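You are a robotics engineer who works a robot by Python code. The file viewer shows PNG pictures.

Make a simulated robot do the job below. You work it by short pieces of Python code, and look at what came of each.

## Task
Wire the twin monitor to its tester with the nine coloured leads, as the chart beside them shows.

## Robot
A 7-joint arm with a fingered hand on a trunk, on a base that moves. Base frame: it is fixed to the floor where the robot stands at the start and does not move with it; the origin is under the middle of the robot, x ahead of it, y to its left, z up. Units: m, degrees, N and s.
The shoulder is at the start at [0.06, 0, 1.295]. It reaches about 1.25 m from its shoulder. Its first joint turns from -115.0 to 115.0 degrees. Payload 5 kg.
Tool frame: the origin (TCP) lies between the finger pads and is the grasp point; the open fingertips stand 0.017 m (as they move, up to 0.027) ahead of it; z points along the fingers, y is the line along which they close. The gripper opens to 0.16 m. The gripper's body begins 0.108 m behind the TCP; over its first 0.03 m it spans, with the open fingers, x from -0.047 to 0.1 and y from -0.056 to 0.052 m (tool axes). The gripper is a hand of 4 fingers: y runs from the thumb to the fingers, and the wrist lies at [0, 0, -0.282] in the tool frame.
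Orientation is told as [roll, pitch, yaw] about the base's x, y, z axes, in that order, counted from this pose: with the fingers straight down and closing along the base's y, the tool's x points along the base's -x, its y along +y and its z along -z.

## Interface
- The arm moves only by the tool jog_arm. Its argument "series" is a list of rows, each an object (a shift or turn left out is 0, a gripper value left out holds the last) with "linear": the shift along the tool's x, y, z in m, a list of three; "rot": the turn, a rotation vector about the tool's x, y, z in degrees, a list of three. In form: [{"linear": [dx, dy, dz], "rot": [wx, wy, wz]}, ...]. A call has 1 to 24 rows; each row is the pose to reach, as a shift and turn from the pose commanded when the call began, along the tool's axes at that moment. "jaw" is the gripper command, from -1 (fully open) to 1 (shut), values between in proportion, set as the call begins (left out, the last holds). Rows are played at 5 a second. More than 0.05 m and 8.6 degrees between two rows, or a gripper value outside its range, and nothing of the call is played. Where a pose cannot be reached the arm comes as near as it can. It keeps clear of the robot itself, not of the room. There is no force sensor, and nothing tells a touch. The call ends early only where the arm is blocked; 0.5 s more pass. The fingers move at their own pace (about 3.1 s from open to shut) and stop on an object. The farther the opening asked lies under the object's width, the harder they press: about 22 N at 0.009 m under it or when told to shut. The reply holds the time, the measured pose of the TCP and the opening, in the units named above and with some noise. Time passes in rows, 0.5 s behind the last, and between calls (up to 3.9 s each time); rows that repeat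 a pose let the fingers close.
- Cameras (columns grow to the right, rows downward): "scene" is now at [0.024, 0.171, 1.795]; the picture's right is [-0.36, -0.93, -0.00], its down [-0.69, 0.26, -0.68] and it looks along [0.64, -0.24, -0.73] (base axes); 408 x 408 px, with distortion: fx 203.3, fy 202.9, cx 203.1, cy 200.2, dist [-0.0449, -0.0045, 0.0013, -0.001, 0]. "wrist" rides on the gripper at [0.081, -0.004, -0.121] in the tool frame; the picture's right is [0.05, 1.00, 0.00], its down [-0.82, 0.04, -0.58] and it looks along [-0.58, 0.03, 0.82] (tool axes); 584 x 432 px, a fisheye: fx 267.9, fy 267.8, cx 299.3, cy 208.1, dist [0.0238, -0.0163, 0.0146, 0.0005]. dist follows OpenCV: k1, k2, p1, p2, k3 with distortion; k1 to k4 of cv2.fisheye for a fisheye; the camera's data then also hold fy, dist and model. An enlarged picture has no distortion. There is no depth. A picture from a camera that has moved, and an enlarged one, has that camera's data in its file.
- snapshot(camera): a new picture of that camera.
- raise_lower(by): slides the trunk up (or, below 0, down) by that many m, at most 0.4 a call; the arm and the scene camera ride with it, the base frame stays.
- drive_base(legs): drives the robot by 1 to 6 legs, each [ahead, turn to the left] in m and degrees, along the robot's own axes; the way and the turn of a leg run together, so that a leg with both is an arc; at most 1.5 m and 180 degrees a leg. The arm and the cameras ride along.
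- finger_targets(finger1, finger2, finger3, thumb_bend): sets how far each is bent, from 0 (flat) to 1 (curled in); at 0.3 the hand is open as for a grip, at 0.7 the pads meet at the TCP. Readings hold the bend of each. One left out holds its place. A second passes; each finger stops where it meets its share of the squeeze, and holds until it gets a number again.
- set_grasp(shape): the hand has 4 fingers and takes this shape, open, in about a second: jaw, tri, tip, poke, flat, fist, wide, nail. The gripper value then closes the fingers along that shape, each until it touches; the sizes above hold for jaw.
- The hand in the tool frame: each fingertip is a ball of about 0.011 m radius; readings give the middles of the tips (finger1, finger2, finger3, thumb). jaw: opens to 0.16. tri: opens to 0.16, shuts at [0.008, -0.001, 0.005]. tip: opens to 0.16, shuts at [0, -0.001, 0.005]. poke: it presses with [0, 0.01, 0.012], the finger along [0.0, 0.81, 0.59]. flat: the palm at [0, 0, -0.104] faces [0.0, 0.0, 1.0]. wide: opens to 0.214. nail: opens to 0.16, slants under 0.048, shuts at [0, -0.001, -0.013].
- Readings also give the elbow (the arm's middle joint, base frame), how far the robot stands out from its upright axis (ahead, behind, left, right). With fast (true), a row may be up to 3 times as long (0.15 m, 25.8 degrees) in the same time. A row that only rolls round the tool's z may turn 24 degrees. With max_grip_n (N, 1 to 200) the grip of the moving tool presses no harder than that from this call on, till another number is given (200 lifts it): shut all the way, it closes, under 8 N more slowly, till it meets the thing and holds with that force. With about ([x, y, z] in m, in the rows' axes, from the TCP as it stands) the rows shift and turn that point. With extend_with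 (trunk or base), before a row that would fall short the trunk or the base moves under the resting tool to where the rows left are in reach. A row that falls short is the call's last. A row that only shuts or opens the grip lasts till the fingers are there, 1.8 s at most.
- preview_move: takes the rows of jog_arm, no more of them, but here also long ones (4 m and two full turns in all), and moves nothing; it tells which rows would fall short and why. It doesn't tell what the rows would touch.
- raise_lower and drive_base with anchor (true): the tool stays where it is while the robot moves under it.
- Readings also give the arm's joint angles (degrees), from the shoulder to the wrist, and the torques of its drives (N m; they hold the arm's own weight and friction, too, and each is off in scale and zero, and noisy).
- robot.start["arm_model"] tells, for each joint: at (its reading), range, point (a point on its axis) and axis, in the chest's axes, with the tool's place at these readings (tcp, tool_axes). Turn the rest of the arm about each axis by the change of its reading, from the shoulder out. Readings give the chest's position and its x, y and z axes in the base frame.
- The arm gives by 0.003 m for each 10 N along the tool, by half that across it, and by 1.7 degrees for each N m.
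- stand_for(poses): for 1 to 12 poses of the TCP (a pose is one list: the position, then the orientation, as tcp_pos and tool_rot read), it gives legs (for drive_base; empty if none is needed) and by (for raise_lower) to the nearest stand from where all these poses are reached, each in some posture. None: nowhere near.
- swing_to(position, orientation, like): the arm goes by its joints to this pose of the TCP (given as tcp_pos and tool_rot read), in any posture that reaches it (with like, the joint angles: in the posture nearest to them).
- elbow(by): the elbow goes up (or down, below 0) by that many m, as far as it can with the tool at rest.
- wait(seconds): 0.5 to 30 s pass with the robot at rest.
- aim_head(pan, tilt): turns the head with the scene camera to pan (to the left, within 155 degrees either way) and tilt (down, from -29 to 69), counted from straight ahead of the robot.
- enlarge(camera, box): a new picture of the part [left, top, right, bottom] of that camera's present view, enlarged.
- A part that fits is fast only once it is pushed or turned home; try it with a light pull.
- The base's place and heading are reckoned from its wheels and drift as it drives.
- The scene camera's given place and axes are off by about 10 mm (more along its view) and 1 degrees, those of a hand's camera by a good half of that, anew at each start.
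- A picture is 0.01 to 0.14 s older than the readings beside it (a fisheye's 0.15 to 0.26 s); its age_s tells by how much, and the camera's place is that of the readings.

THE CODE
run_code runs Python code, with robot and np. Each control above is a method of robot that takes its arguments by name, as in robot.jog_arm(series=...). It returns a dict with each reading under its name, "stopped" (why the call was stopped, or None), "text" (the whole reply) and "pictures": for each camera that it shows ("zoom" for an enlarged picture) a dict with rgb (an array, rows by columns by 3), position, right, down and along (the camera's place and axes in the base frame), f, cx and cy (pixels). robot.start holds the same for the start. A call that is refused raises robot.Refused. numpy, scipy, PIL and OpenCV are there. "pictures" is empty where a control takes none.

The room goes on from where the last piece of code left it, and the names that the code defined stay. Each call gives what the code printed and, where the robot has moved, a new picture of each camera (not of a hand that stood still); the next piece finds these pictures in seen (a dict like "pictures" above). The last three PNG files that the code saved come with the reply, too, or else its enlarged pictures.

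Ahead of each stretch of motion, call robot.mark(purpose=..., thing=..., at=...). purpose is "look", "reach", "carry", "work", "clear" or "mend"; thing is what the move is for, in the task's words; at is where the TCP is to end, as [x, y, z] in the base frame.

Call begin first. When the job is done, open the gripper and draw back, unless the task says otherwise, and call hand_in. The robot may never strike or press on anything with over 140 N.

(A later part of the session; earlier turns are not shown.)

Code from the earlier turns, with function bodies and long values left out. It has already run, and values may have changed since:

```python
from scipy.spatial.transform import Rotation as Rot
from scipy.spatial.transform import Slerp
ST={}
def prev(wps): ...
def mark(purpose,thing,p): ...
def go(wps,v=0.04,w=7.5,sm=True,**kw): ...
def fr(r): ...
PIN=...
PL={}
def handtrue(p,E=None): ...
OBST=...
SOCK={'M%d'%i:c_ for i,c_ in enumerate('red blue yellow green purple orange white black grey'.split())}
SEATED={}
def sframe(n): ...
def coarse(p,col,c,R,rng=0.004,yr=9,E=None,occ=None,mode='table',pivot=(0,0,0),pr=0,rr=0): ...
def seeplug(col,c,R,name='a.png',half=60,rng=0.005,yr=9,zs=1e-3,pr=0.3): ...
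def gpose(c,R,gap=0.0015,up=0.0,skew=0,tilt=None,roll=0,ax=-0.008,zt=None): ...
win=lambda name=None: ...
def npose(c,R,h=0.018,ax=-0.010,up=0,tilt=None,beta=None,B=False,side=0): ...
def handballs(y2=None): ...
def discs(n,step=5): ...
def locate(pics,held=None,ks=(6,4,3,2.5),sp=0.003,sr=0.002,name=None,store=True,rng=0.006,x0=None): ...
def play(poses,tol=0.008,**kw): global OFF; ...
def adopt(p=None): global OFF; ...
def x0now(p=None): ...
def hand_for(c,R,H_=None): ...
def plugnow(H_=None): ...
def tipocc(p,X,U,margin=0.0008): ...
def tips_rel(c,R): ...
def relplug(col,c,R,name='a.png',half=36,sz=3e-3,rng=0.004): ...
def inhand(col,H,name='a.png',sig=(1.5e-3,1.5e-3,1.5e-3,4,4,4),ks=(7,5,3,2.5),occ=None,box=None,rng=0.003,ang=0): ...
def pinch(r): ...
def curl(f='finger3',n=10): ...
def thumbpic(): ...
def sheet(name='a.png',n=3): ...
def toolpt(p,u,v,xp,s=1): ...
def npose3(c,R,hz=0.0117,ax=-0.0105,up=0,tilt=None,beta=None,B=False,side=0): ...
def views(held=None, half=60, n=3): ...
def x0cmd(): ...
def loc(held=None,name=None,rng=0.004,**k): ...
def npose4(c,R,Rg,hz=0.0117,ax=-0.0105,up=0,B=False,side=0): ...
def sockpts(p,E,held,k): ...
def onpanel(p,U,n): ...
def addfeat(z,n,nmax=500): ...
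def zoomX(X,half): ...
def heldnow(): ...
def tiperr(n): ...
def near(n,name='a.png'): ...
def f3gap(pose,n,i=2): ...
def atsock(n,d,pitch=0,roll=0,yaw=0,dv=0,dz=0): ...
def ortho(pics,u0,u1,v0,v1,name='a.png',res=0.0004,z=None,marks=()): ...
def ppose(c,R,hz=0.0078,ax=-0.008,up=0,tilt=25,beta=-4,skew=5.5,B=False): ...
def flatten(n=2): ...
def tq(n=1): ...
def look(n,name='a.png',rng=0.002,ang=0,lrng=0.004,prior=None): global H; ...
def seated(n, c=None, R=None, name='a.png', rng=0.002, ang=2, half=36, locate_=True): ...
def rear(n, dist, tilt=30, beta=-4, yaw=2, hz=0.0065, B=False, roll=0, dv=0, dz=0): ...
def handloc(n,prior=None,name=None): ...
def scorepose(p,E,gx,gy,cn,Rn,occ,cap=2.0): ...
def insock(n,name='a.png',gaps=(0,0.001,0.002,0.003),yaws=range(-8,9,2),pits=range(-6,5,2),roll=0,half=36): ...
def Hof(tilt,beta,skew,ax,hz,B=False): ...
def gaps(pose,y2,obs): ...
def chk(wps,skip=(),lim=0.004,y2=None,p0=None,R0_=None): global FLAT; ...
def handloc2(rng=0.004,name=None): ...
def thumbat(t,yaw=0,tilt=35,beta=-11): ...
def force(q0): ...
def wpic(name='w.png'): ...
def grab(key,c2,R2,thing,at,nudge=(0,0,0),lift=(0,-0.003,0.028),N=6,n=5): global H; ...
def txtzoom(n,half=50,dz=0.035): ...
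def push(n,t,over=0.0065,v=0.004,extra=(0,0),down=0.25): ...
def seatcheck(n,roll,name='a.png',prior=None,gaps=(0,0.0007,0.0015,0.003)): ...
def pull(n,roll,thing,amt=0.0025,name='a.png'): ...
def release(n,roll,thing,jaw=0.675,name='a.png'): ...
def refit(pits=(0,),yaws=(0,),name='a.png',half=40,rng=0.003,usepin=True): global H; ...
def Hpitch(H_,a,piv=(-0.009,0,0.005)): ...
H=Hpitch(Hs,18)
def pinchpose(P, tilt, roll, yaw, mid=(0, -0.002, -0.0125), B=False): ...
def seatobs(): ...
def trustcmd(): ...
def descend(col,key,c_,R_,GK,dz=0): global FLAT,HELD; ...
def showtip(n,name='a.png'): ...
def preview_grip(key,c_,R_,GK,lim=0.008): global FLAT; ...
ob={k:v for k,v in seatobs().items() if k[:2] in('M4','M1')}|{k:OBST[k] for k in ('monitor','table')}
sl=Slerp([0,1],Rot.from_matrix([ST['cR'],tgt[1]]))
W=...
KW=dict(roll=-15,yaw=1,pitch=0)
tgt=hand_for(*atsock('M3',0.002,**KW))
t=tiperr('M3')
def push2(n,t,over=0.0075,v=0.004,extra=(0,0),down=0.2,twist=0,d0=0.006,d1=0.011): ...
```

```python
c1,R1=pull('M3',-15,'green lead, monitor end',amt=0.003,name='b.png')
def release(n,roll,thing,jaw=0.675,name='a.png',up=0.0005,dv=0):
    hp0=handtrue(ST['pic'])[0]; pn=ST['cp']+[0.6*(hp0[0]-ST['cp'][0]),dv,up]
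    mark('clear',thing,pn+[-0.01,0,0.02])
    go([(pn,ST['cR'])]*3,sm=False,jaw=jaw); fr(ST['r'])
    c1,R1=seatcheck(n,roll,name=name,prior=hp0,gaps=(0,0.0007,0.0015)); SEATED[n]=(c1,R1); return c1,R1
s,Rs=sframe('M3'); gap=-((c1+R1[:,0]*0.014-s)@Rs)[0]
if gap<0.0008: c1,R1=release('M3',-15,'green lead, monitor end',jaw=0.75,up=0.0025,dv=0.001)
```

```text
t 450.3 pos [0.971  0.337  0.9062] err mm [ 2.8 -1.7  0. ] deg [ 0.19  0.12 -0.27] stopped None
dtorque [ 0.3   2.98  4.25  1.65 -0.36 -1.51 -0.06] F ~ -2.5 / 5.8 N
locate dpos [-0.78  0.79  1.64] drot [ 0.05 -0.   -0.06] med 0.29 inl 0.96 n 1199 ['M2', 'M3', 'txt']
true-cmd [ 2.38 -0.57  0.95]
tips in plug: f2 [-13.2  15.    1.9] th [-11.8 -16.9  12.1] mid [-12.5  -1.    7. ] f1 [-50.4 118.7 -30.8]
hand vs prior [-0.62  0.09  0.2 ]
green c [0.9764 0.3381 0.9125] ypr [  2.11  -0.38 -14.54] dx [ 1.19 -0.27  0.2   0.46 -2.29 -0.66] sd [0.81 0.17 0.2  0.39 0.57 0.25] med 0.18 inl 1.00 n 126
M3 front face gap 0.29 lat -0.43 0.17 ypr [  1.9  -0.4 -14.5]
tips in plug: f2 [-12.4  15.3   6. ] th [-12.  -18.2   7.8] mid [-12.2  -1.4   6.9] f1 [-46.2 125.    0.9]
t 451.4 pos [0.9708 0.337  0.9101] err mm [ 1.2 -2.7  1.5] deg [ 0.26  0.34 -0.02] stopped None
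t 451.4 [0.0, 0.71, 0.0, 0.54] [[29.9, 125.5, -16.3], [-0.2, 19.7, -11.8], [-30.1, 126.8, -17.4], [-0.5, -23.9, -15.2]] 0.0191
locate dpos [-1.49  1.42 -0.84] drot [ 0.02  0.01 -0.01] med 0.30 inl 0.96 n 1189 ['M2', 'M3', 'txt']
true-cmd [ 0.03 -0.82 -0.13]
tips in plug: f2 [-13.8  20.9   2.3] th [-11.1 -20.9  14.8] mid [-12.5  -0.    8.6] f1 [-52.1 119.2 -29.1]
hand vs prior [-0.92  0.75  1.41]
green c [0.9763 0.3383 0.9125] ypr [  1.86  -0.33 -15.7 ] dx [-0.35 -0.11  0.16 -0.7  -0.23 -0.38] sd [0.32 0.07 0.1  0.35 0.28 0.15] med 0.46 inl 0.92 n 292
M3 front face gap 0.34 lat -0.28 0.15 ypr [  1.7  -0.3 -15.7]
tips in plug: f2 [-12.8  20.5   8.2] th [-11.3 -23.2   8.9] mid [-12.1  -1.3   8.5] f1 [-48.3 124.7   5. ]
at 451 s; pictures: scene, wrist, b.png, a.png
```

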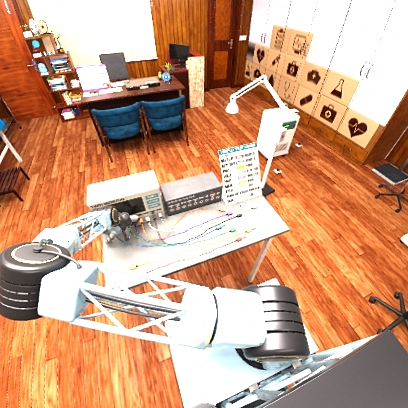

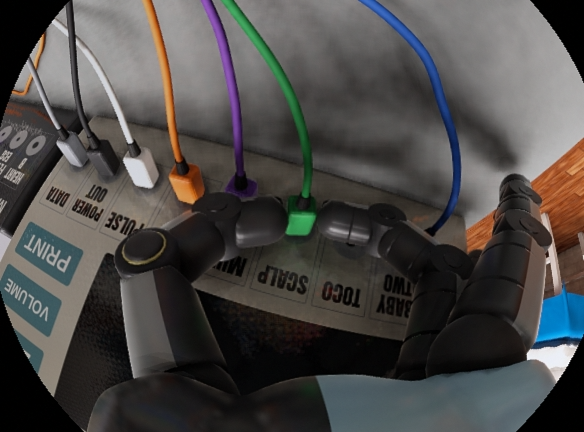

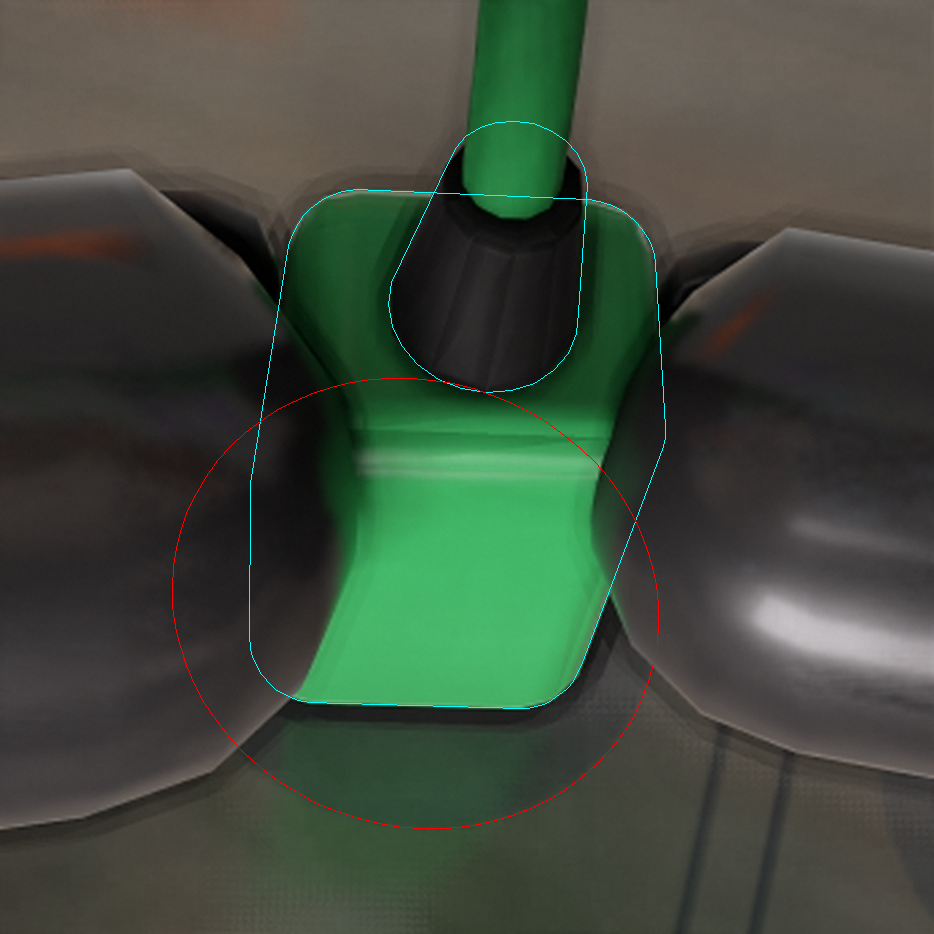

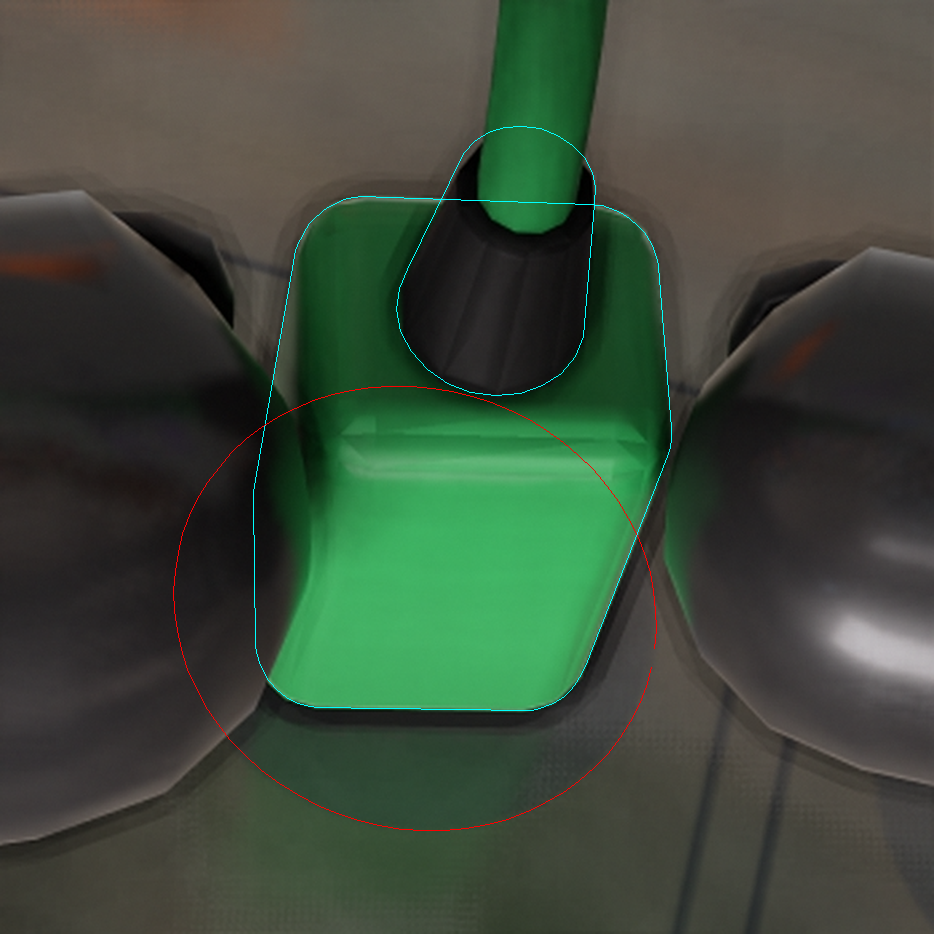

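```python
adopt()
GK=dict(hz=0.007,ax=-0.0105,tilt=24,beta=-3,skew=0)
preview_grip('yellowL',*PL['yellowL'],GK)
gb=ppose(*PL['yellowL'],up=0.03,**GK)
sl=Slerp([0,1],Rot.from_matrix([ST['cR'],gb[1]]))
go([(ST['cp']+[-0.008,0.004,0.018],ST['cR'],0.01)],sm=False)
W=[(np.array([0.88,0.35,0.955]),sl(0.35).as_matrix()),(gb[0]+[0.015,0,0.025],sl(0.92).as_matrix()),gb]
chk(W,lim=0.008,y2=0.0235); print(prev(W)[:40])
mark('reach','yellow lead, monitor end',gb[0]-[0,0,0.03])
go(W+[gb,gb],v=0.04,jaw=0.675)
trustcmd(); cy,Ry=seeplug('yellow',*PL['yellowL'],zs=3e-3); wpic(); print(ST['r']['elbow'],ST['r']['joint angles'] if 'joint angles' in ST['r'] else ST['r'].keys())
```

```text
{'hz': 0.007, 'ax': -0.0105, 'tilt': 24, 'beta': -3, 'skew': 0} ['table-th.0 1.3']
    table {'th': 1.3, 'f1': 24.9, 'f2': 2.6, 'f3': 41.2, 'cam': 61.5}
t 452.4 pos [0.9619 0.3421 0.9261] err mm [ 0.2 -0.8 -0.4] deg [-0.04  0.02 -0.01] stopped None
near: {} of 42
every row is in reach
fingertips at the 
t 455.6 pos [0.7399 0.35   0.8929] err mm [-0.6  0.4 -0.6] deg [ 0.16 -0.1  -0.02] stopped None
yellow c [0.7428 0.3549 0.8676] ypr [86.85 -0.14  0.17] dx [-0.    0.18 -0.18  0.1  -0.13  0.03] sd [0.37 0.05 0.28 0.27 0.28 0.18] med 0.25 inl 0.88 n 235
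[0.5984, 0.2263, 1.5638] [-49.7, 53.3, -28.5, 120.1, -85.4, -43.7, -55.0]
at 456 s; pictures: scene, wrist, a.png, w.png
```

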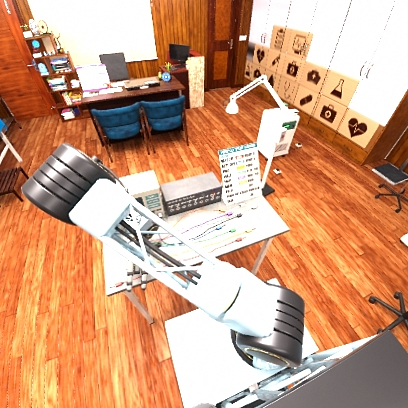

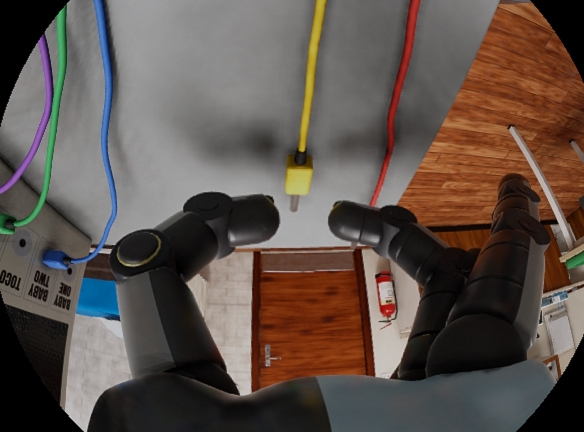

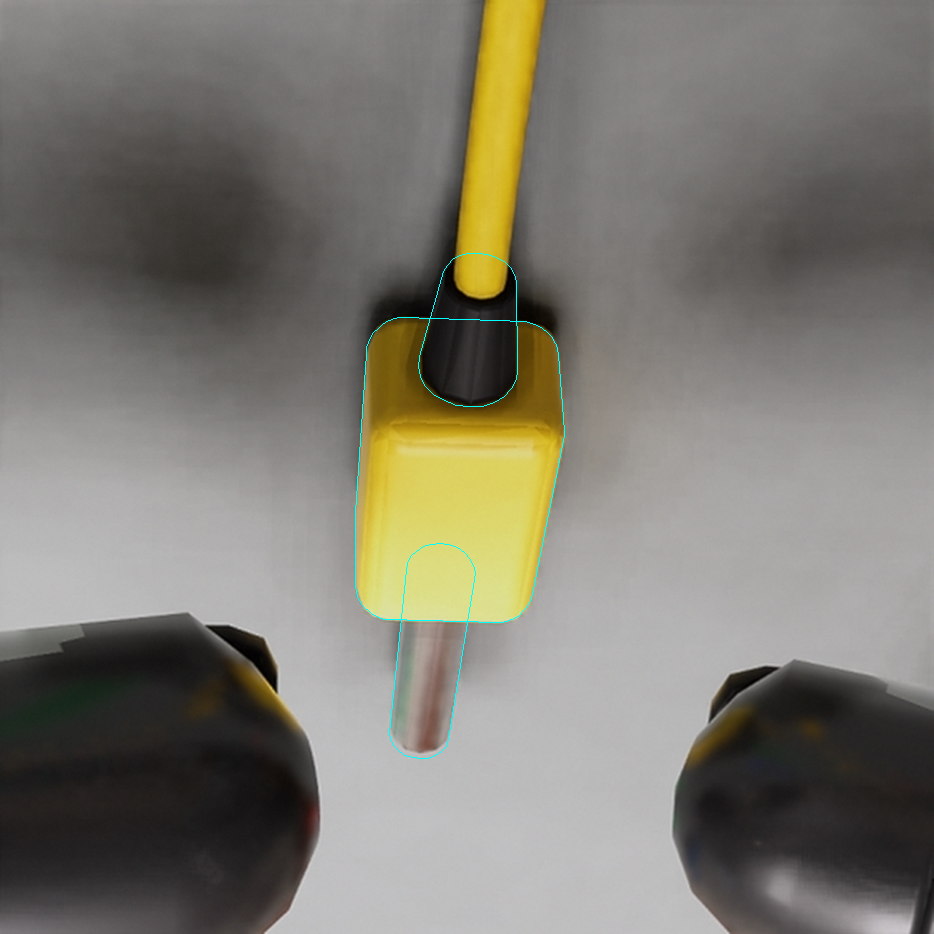

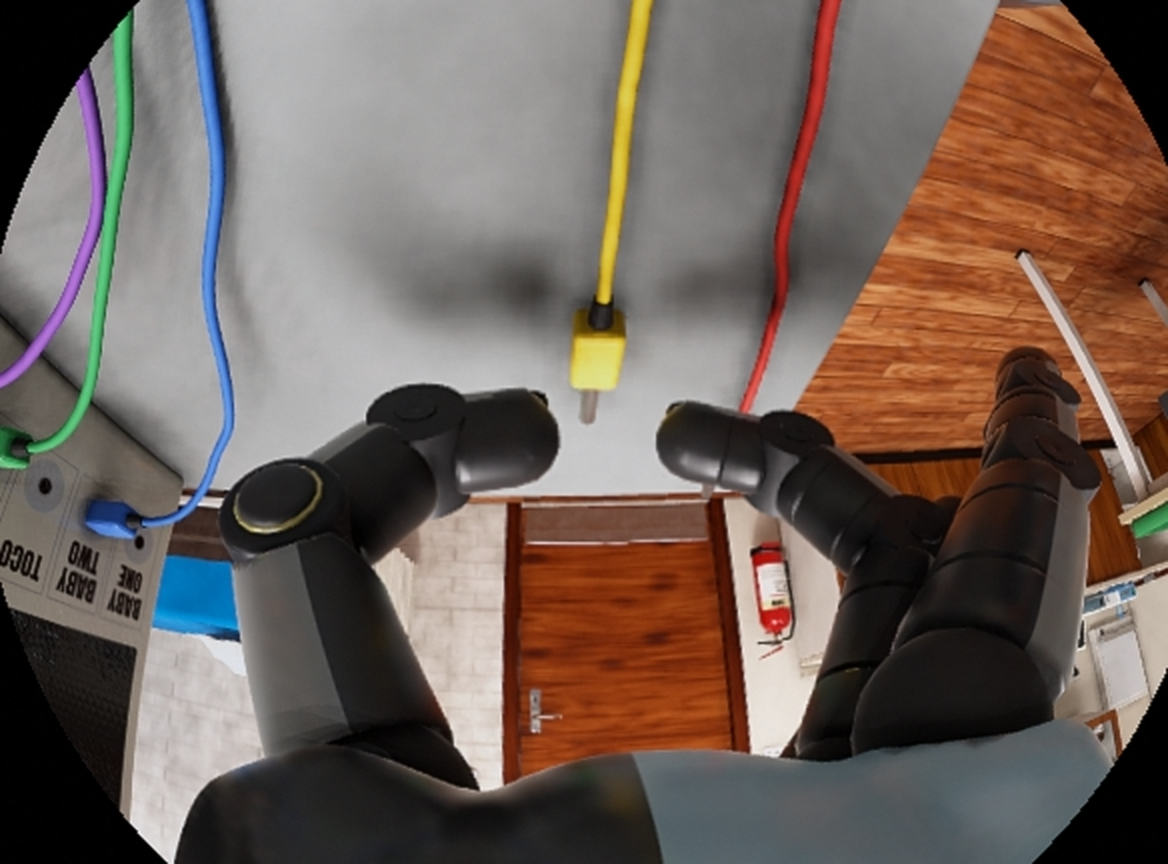

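```python
c2,R2,m=descend('yellow','yellowL',cy,Ry,GK)
```

```text
t 456.6 pos [0.7402 0.3497 0.8641] err mm [-0.6  0.1  0.8] deg [-0.22  0.06 -0.03] stopped None
yellow c [0.7434 0.3536 0.8678] ypr [86.95 -0.31 -0.07] dx [-1.14  0.13  0.63 -0.24 -0.17  0.1 ] sd [0.29 0.04 0.17 0.29 0.27 0.13] med 0.22 inl 0.93 n 318
tips in plug: f2 [-10.5  24.2   8.7] th [-10.4 -24.5   8.2] mid [-10.4  -0.1   8.4] f1 [-41.1 125.9   6. ]
at 457 s; pictures: scene, wrist, a.png
```

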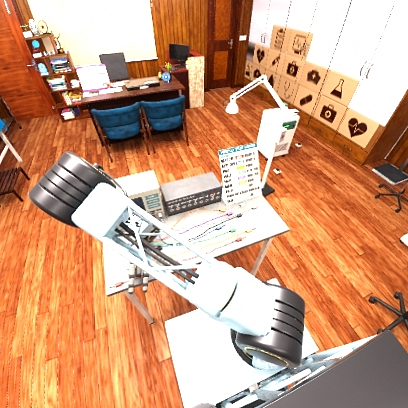

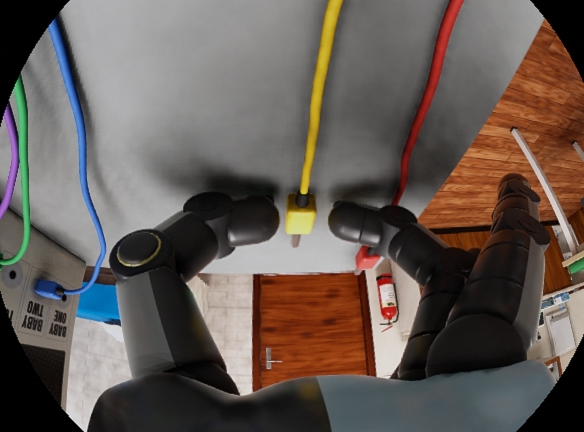

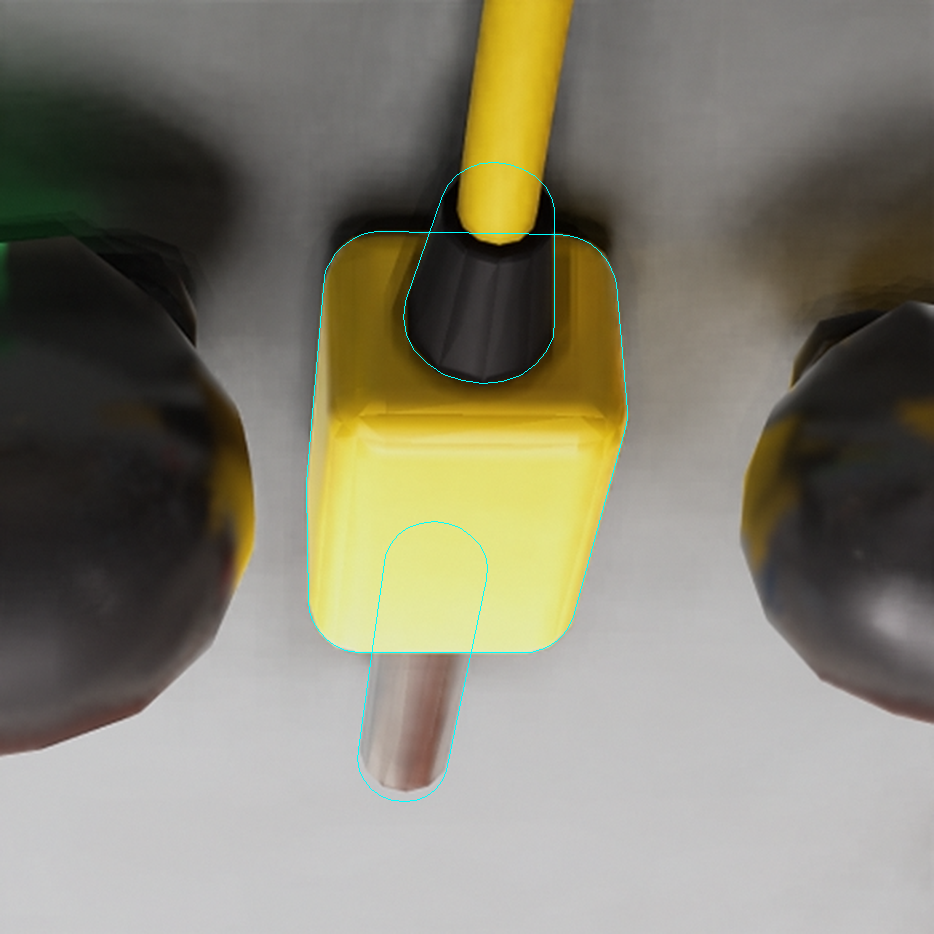

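```python
grab('yellowL',c2,R2,'yellow lead, monitor end',atsock('M2',0.02)[0],nudge=(-0.001,0,-0.0014),lift=(-0.003,0.002,0.034))
FLAT=True
ob={k:v for k,v in seatobs().items() if k[:2] in('M3','M1')}|{k:OBST[k] for k in ('monitor','table')}
for roll in (0,-3,-6):
    for d in (-0.018,-0.022,-0.026):
        print(roll,d,gaps(hand_for(*atsock('M2',d,roll=roll,yaw=0)),None,ob))
FLAT=None
```

```text
t 458.1 pos [0.7401 0.3479 0.8628] err mm [-0.7 -0.7  1. ] deg [-0.09 -0.02 -0.03] stopped None
t 458.1 [0.11, 0.72, 0.1, 0.57] [[31.1, 114.6, -6.6], [0.1, 15.4, -13.4], [-29.9, 114.6, -6.0], [-0.3, -19.1, -15.2]] 0.0135
t 459.3 pos [0.7378 0.3505 0.8965] err mm [-0.  -0.1  0.7] deg [-0.1  -0.03 -0.16] stopped None
t 459.3 [0.27, 0.72, 0.19, 0.57] [[29.6, 94.8, 4.2], [0.2, 16.1, -12.6], [-30.3, 102.4, 1.2], [0.0, -19.6, -13.6]] 0.0129
yellow c [0.7402 0.3554 0.9023] ypr [86.08  0.27  0.82] dx [-0.19 -0.08  0.13  0.98  0.69 -0.74] sd [0.41 0.06 0.24 0.39 0.31 0.12] med 0.47 inl 0.78 n 236
tips in plug [[-11.9, 16.5, 6.4], [-11.0, -19.2, 6.2]] H [-7.73 -0.96 -2.61] tilt 24.2 change mm [-0.03  0.86  0.61] deg [ 0.98  0.69 -0.74]
0 -0.018 M1 f2.0   2.6 | M1tail f2.0  -0.3 | M3 th.0   0.0 | M3tail th.0  -2.9 | monitor f3.1  12.2 | table f1.0  40.6
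0 -0.022 M1 f2.0  -0.6 | M1tail f2.0  -0.4 | M3 th.0  -3.1 | M3tail th.0  -2.9 | monitor f3.1   8.5 | table f1.0  40.6
0 -0.026 M1 f2.0  -3.3 | M1tail f2.0  -0.4 | M3 th.0  -5.6 | M3tail th.0  -3.0 | monitor f3.1   4.7 | table f1.0  40.6
-3 -0.018 M1 f2.0   1.9 | M1tail f2.0  -2.1 | M3 th.0   0.9 | M3tail th.0  -1.0 | monitor f3.1  13.0 | table f1.0  34.1
-3 -0.022 M1 f2.0  -1.5 | M1tail f2.0  -2.1 | M3 th.0  -2.0 | M3tail th.0  -1.1 | monitor f3.1   9.2 | table f1.0  34.1
-3 -0.026 M1 f2.0  -4.4 | M1tail f2.0  -2.2 | M3 th.0  -4.3 | M3tail th.0  -1.1 | monitor f3.1   5.5 | table f1.0  34.1
-6 -0.018 M1 f2.0   1.3 | M1tail f2.0  -3.9 | M3 th.0   1.9 | M3tail th.0   0.8 | monitor f3.1  13.6 | table f1.0  27.6
-6 -0.022 M1 f2.0  -2.2 | M1tail f2.0  -3.9 | M3 th.0  -0.8 | M3tail th.0   0.8 | monitor f3.1   9.9 | table f1.0  27.6
-6 -0.026 M1 f2.0  -5.5 | M1tail f2.0  -3.9 | M3 th.0  -2.9 | M3tail th.0   0.7 | monitor f3.1   6.2 | table f1.0  27.6
at 459 s; pictures: scene, wrist, a.png
```

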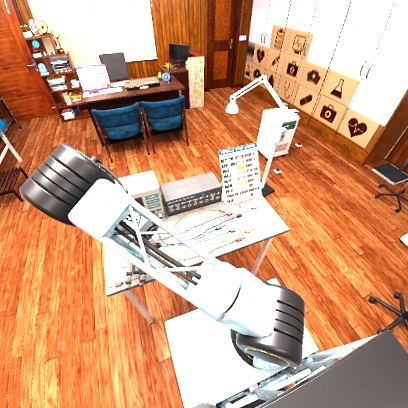

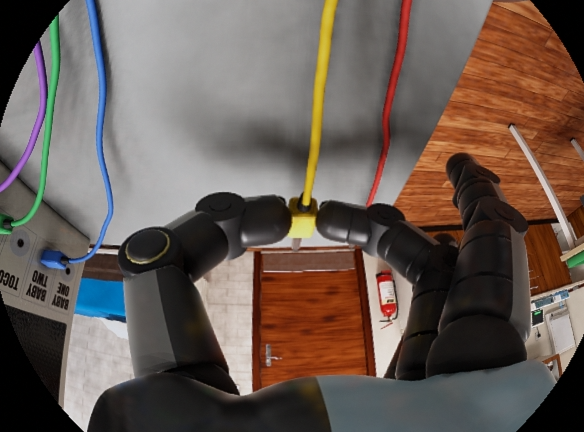

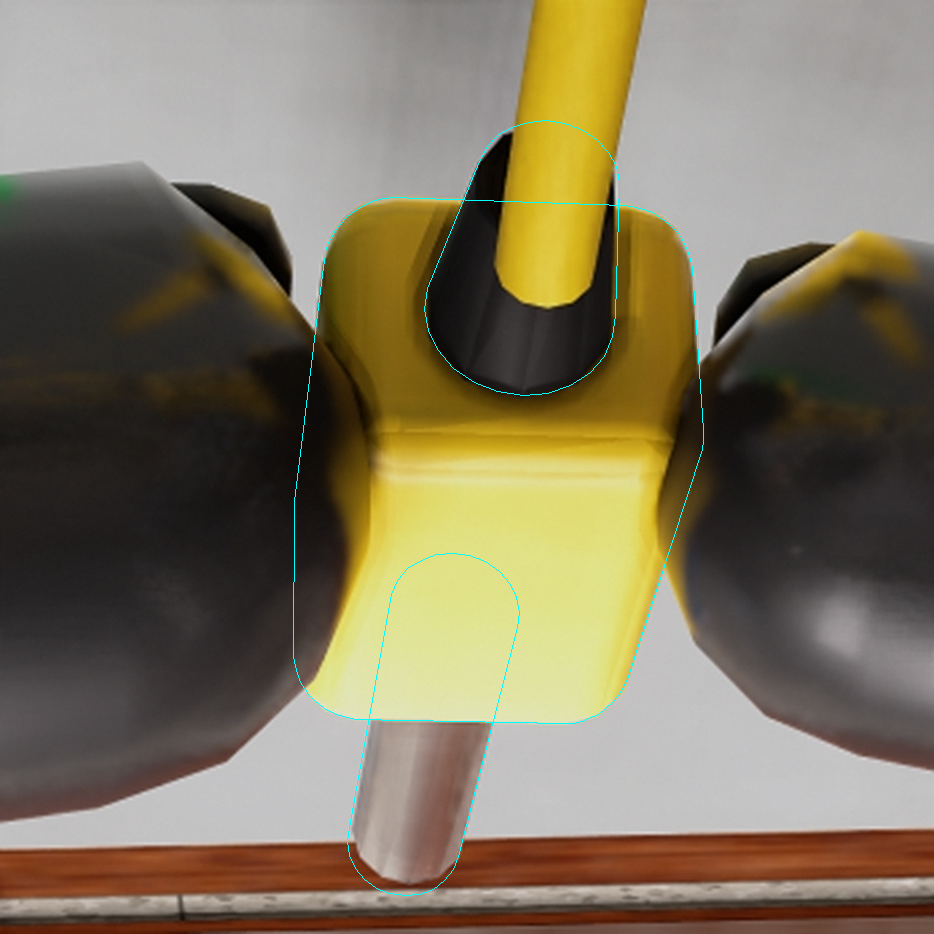

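```python
KW=dict(roll=-2,yaw=0,pitch=0.3)
tgt=hand_for(*atsock('M2',0.012,**KW))
sl=Slerp([0,1],Rot.from_matrix([ST['cR'],tgt[1]]))
W=[(np.array([0.77,0.36,0.935]),sl(0.25).as_matrix()),(np.array([0.87,0.372,0.94]),sl(0.85).as_matrix()),(tgt[0]+[-0.01,0,0.012],tgt[1]),(tgt[0],tgt[1],0.012)]
chk(W,lim=0.008)
go(W+[tgt,tgt],v=0.03,jaw=1,max_grip_n=200)
flatten()
t=look('M2',name=None,rng=0); refit(pits=range(-6,5,2),yaws=(-3,0,3),half=48); t=tiperr('M2'); wpic()
```

```text
near: {} of 38
t 462.9 pos [0.9285 0.3768 0.9047] err mm [-0.   1.1 -2.5] deg [-0.17  0.24  0.06] stopped None
t 464.8 [0.0, 0.73, 0.02, 0.58] [[29.9, 125.4, -16.2], [-0.6, 15.2, -12.9], [-30.5, 124.8, -16.2], [-0.3, -17.4, -15.0]] 0.1321
locate dpos [-1.96  0.25  1.39] drot [-0.05  0.02  0.07] med 0.27 inl 0.96 n 2366 ['M0', 'M1', 'M2', 'M3', 'txt']
true-cmd [-0.95  0.35 -0.93]
yellow c [0.9333 0.3756 0.9121] ypr [ 0.68  0.47 -2.28] dx [-0.36  0.25  0.39 -0.08 -0.11  0.37] sd [0.46 0.07 0.26 0.38 0.32 0.12] med 0.39 inl 0.79 n 206
tips in plug [[-10.8, 15.4, 6.7], [-11.1, -17.3, 7.2]] H [-7.57 -0.69 -3.11] tilt 24.2 change mm [-0.36  0.25  0.39] deg [-0.08 -0.11  0.37]
finger gap 34.9
tip rel. hole mm [-13.28   1.05  -0.7 ] ypr [ 0.52  0.47 -2.28]
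yellow c [0.9331 0.3756 0.9122] ypr [ 0.71  0.51 -2.26] dx [-0.15  0.    0.11  0.02  0.05  0.02] sd [0.68 0.1  0.39 0.56 0.5  0.18] med 0.32 inl 0.83 n 152
tilt 24.2
tips in plug: f2 [-10.6  15.4   6.5] th [-10.9 -17.3   7.1] mid [-10.8  -0.9   6.8] f1 [-42.5 125.1   1.1]
tip rel. hole mm [-13.43   1.07  -0.62] ypr [ 0.54  0.51 -2.26]
at 465 s; pictures: scene, wrist, a.png, w.png
```

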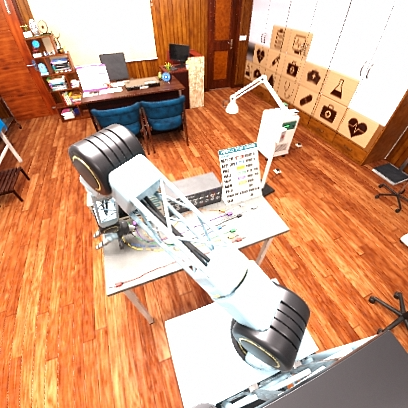

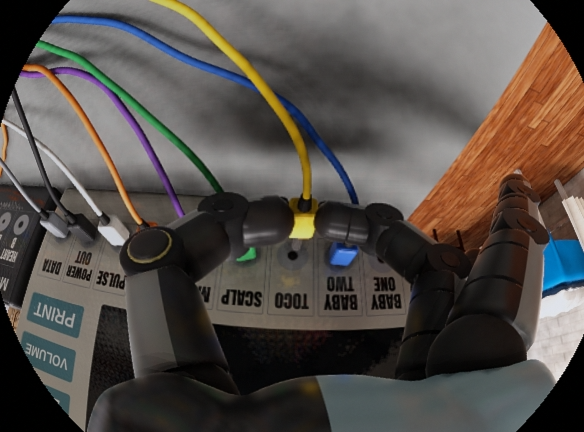

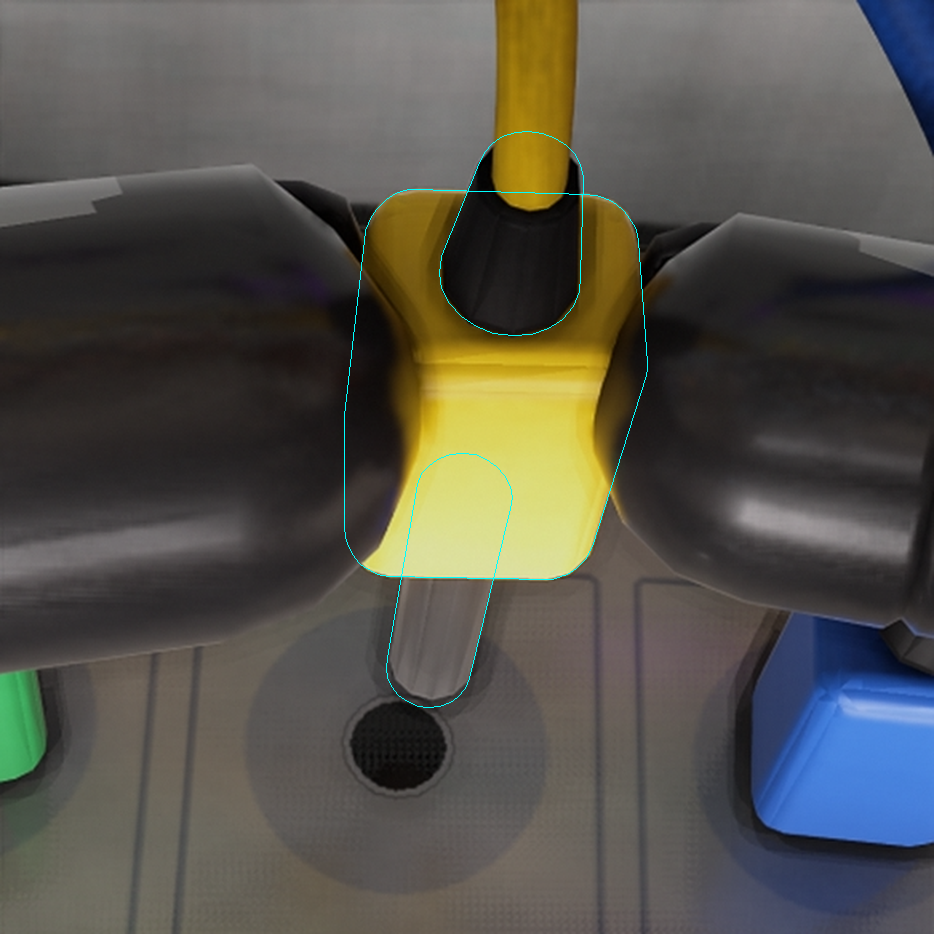

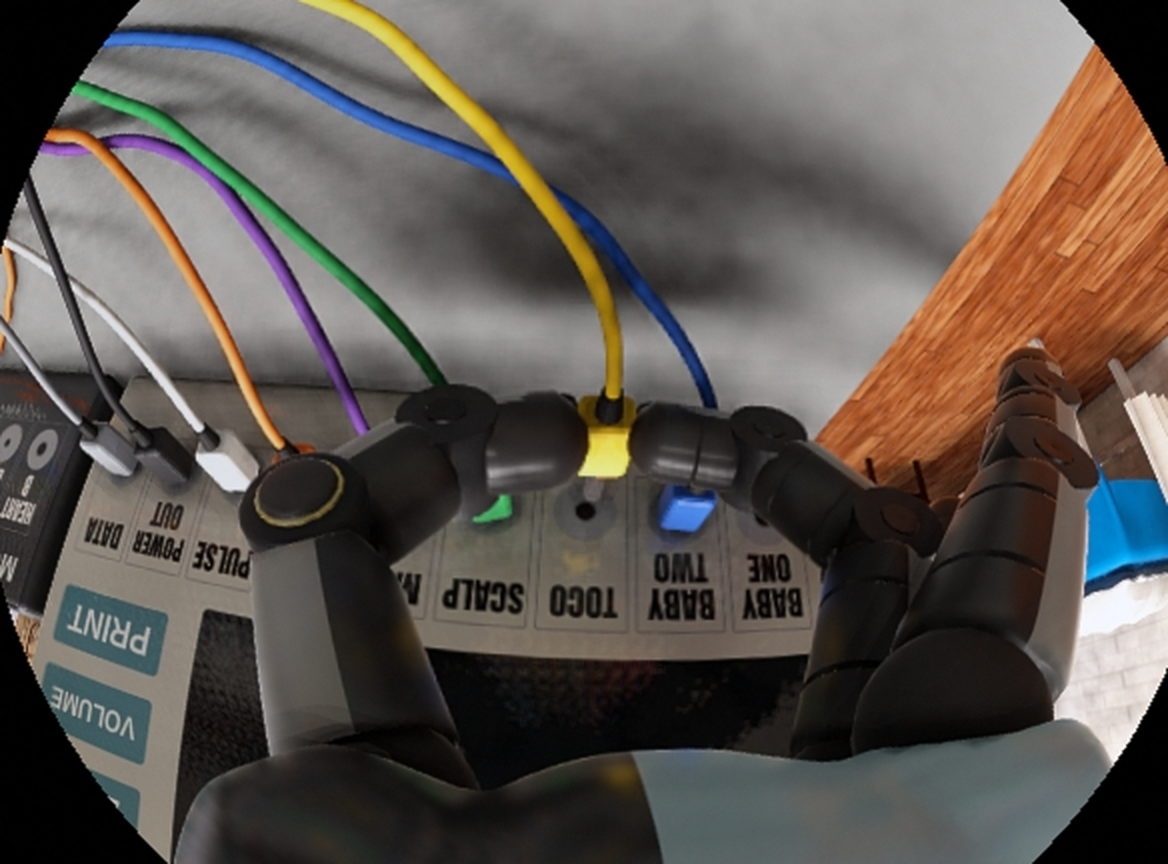

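```python
adopt()
KW=dict(roll=-2,yaw=0,pitch=0.2)
tgt=hand_for(*atsock('M2',0.002,**KW))
mark('work','yellow lead into TOCO socket of the monitor',hand_for(*atsock('M2',-0.015,**KW))[0])
go([tgt,tgt,tgt],v=0.007,sm=False)
t=look('M2',rng=0,name=None); refit(rng=0.0005,name=None,half=48); t=tiperr('M2'); showtip('M2')
```

```text
t 465.7 pos [0.9389 0.3739 0.9077] err mm [-0.2 -1.5  1.2] deg [-0.05 -0.23 -0.03] stopped None
locate dpos [-0.63  0.27 -0.1 ] drot [ 0.04  0.02 -0.05] med 0.21 inl 0.94 n 1736 ['M1', 'M2', 'M3', 'M6', 'M7', 'txt']
true-cmd [ 1.19 -1.64 -0.3 ]
yellow c [0.9458 0.3733 0.9122] ypr [ 0.04 -0.1  -2.02] dx [ 0.09 -0.   -0.09 -0.01 -0.09 -0.05] sd [0.61 0.09 0.35 0.4  0.46 0.13] med 0.37 inl 0.81 n 207
tips in plug [[-10.7, 15.4, 6.7], [-11.0, -17.3, 7.2]] H [-7.51 -0.69 -3.15] tilt 24.1 change mm [ 0.09 -0.   -0.09] deg [-0.01 -0.09 -0.05]
finger gap 21.1
tip rel. hole mm [-0.75 -1.75 -0.13] ypr [-0.12 -0.1  -2.02]
yellow c [0.9457 0.3733 0.9123] ypr [ 0.05 -0.12 -1.91] dx [-0.11  0.02 -0.42  0.11 -0.01  0.  ] sd [0.79 0.11 0.46 0.57 0.61 0.19] med 0.31 inl 0.82 n 152
tilt 24.1
tips in plug: f2 [-10.6  15.4   6.5] th [-10.9 -17.3   7.2] mid [-10.7  -1.    6.9] f1 [-42.6 125.    1. ]
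tip rel. hole mm [-0.86 -1.72 -0.05] ypr [-0.12 -0.12 -1.91]
at 466 s; pictures: scene, wrist, a.png
```

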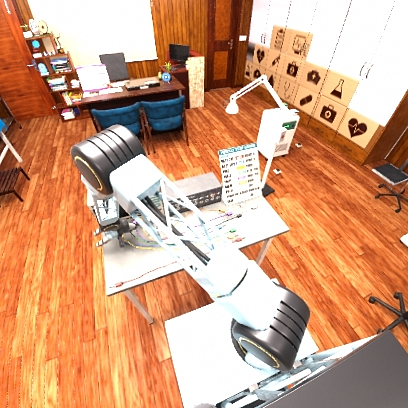

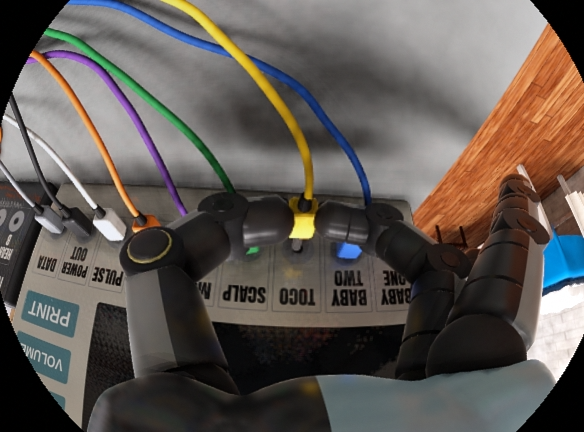

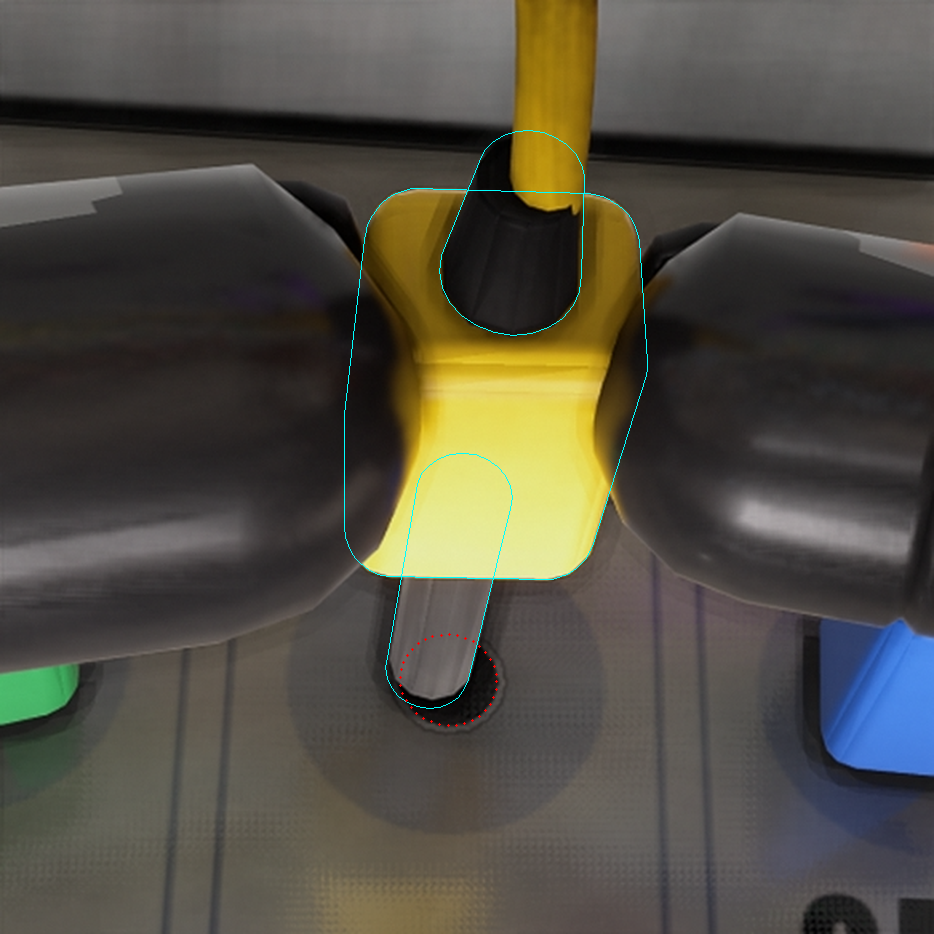

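```python
adopt()
tgt=(ST['cp']+np.array([-0.0002,0.0017,0.0001]),ST['cR'])
go([tgt,tgt,tgt],sm=False)
t=look('M2',rng=0,name=None); showtip('M2')
```

```text
t 466.4 pos [0.9407 0.3775 0.907 ] err mm [0.7 2.  0.6] deg [-0.07 -0.09  0.05] stopped None
locate dpos [-1.54 -0.59 -0.08] drot [-0.   -0.02 -0.01] med 0.21 inl 0.96 n 1847 ['M1', 'M2', 'M3', 'M6', 'M7', 'txt']
true-cmd [-0.16  1.13  0.74]
yellow c [0.9456 0.3761 0.913 ] ypr [ 0.07 -0.3  -2.09] dx [ 0.24 -0.   -0.15 -0.12 -0.07 -0.01] sd [0.6  0.08 0.35 0.4  0.46 0.13] med 0.40 inl 0.76 n 207
tips in plug [[-10.8, 15.4, 6.7], [-11.1, -17.3, 7.3]] H [-7.6  -0.68 -3.03] tilt 24.0 change mm [ 0.24 -0.   -0.15] deg [-0.12 -0.07 -0.01]
finger gap 21.6
tip rel. hole mm [-0.98  1.12  0.8 ] ypr [-0.1  -0.3  -2.09]
at 466 s; pictures: scene, wrist, a.png
```

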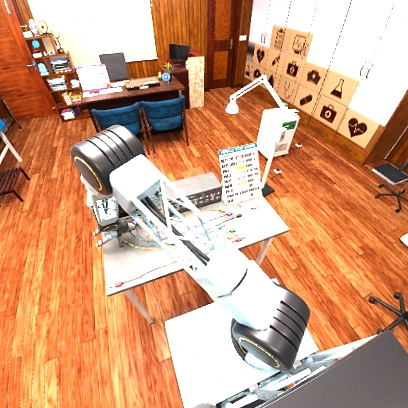

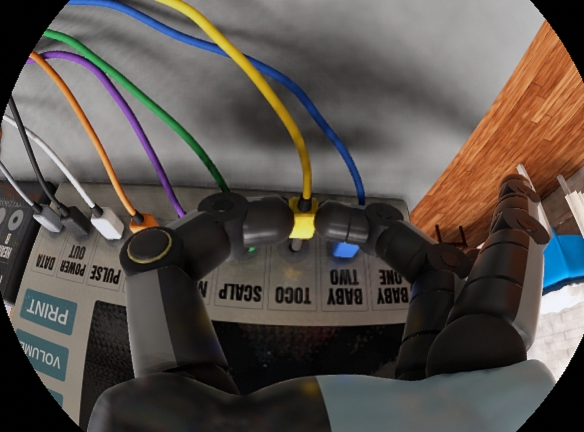

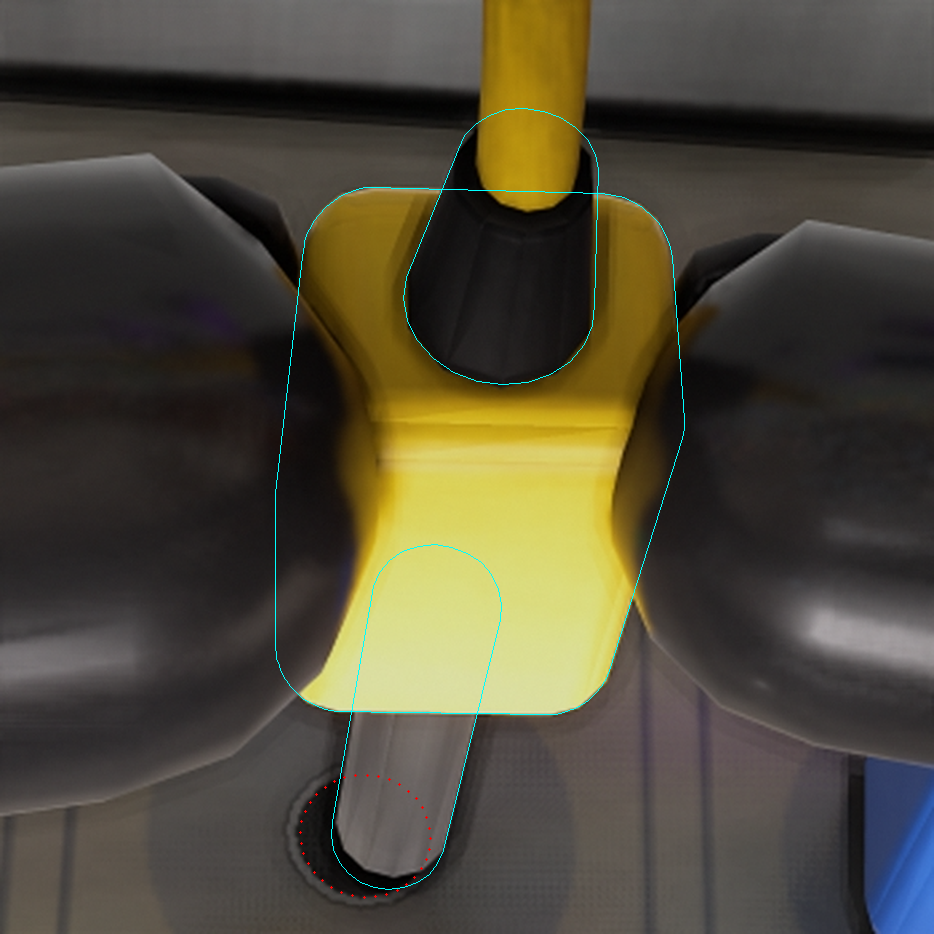

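```python
adopt(); p0=ST['cp'].copy(); R_=ST['cR']; h0=p0.copy(); ST['q0']=tq()
p1=p0+[0.0003,-0.0008,-0.0005]; p2=p1+[0.0175,0,-0.0002]
go([(p1,R_),(p2,R_,0.004),(p2,R_),(p2,R_)],sm=False,tol=0.018); force(ST['q0'])
handloc('M2'); c1,R1=insock('M2',gaps=(0.013,0.015,0.017,0.02,0.028),yaws=range(-2,3,1),pits=range(-3,2,1),roll=-2,half=45); tips_rel(c1,R1)
```

```text
t 468.1 pos [0.9553 0.3754 0.9069] err mm [-2.4 -0.4  0.5] deg [-0.04 -0.03 -0.04] stopped None
dtorque [-0.23 -0.96  0.88 -3.95 -0.34 -0.55 -0.15] F ~ 6.0 / 2.1 N
locate dpos [-0.95 -2.72  0.44] drot [0.21 0.04 0.94] med 0.56 inl 0.75 n 1525 ['M1', 'M2', 'M5', 'M6', 'M7', 'txt']
true-cmd [-2.09 -0.09  0.96]
tips in plug: f2 [-26.3  15.8   7. ] th [-26.2 -16.9   8.7] mid [-26.2  -0.6   7.8] f1 [-59.9 124.7  -2.2]
yellow c [0.9614 0.3752 0.913 ] ypr [ 0.09  0.35 -1.94] dx [-0.21  0.12  0.33  0.06 -0.65 -0.1 ] sd [0.96 0.24 0.14 0.56 0.75 0.29] med 0.22 inl 1.00 n 94
M2 front face gap 15.20 lat 0.16 0.46 ypr [-0.1  0.3 -1.9]
tips in plug: f2 [-11.2  15.3   6.9] th [-11.  -17.3   7.5] mid [-11.1  -1.    7.2] f1 [-44.8 124.5   1.2]
at 468 s; pictures: scene, wrist, a.png
```

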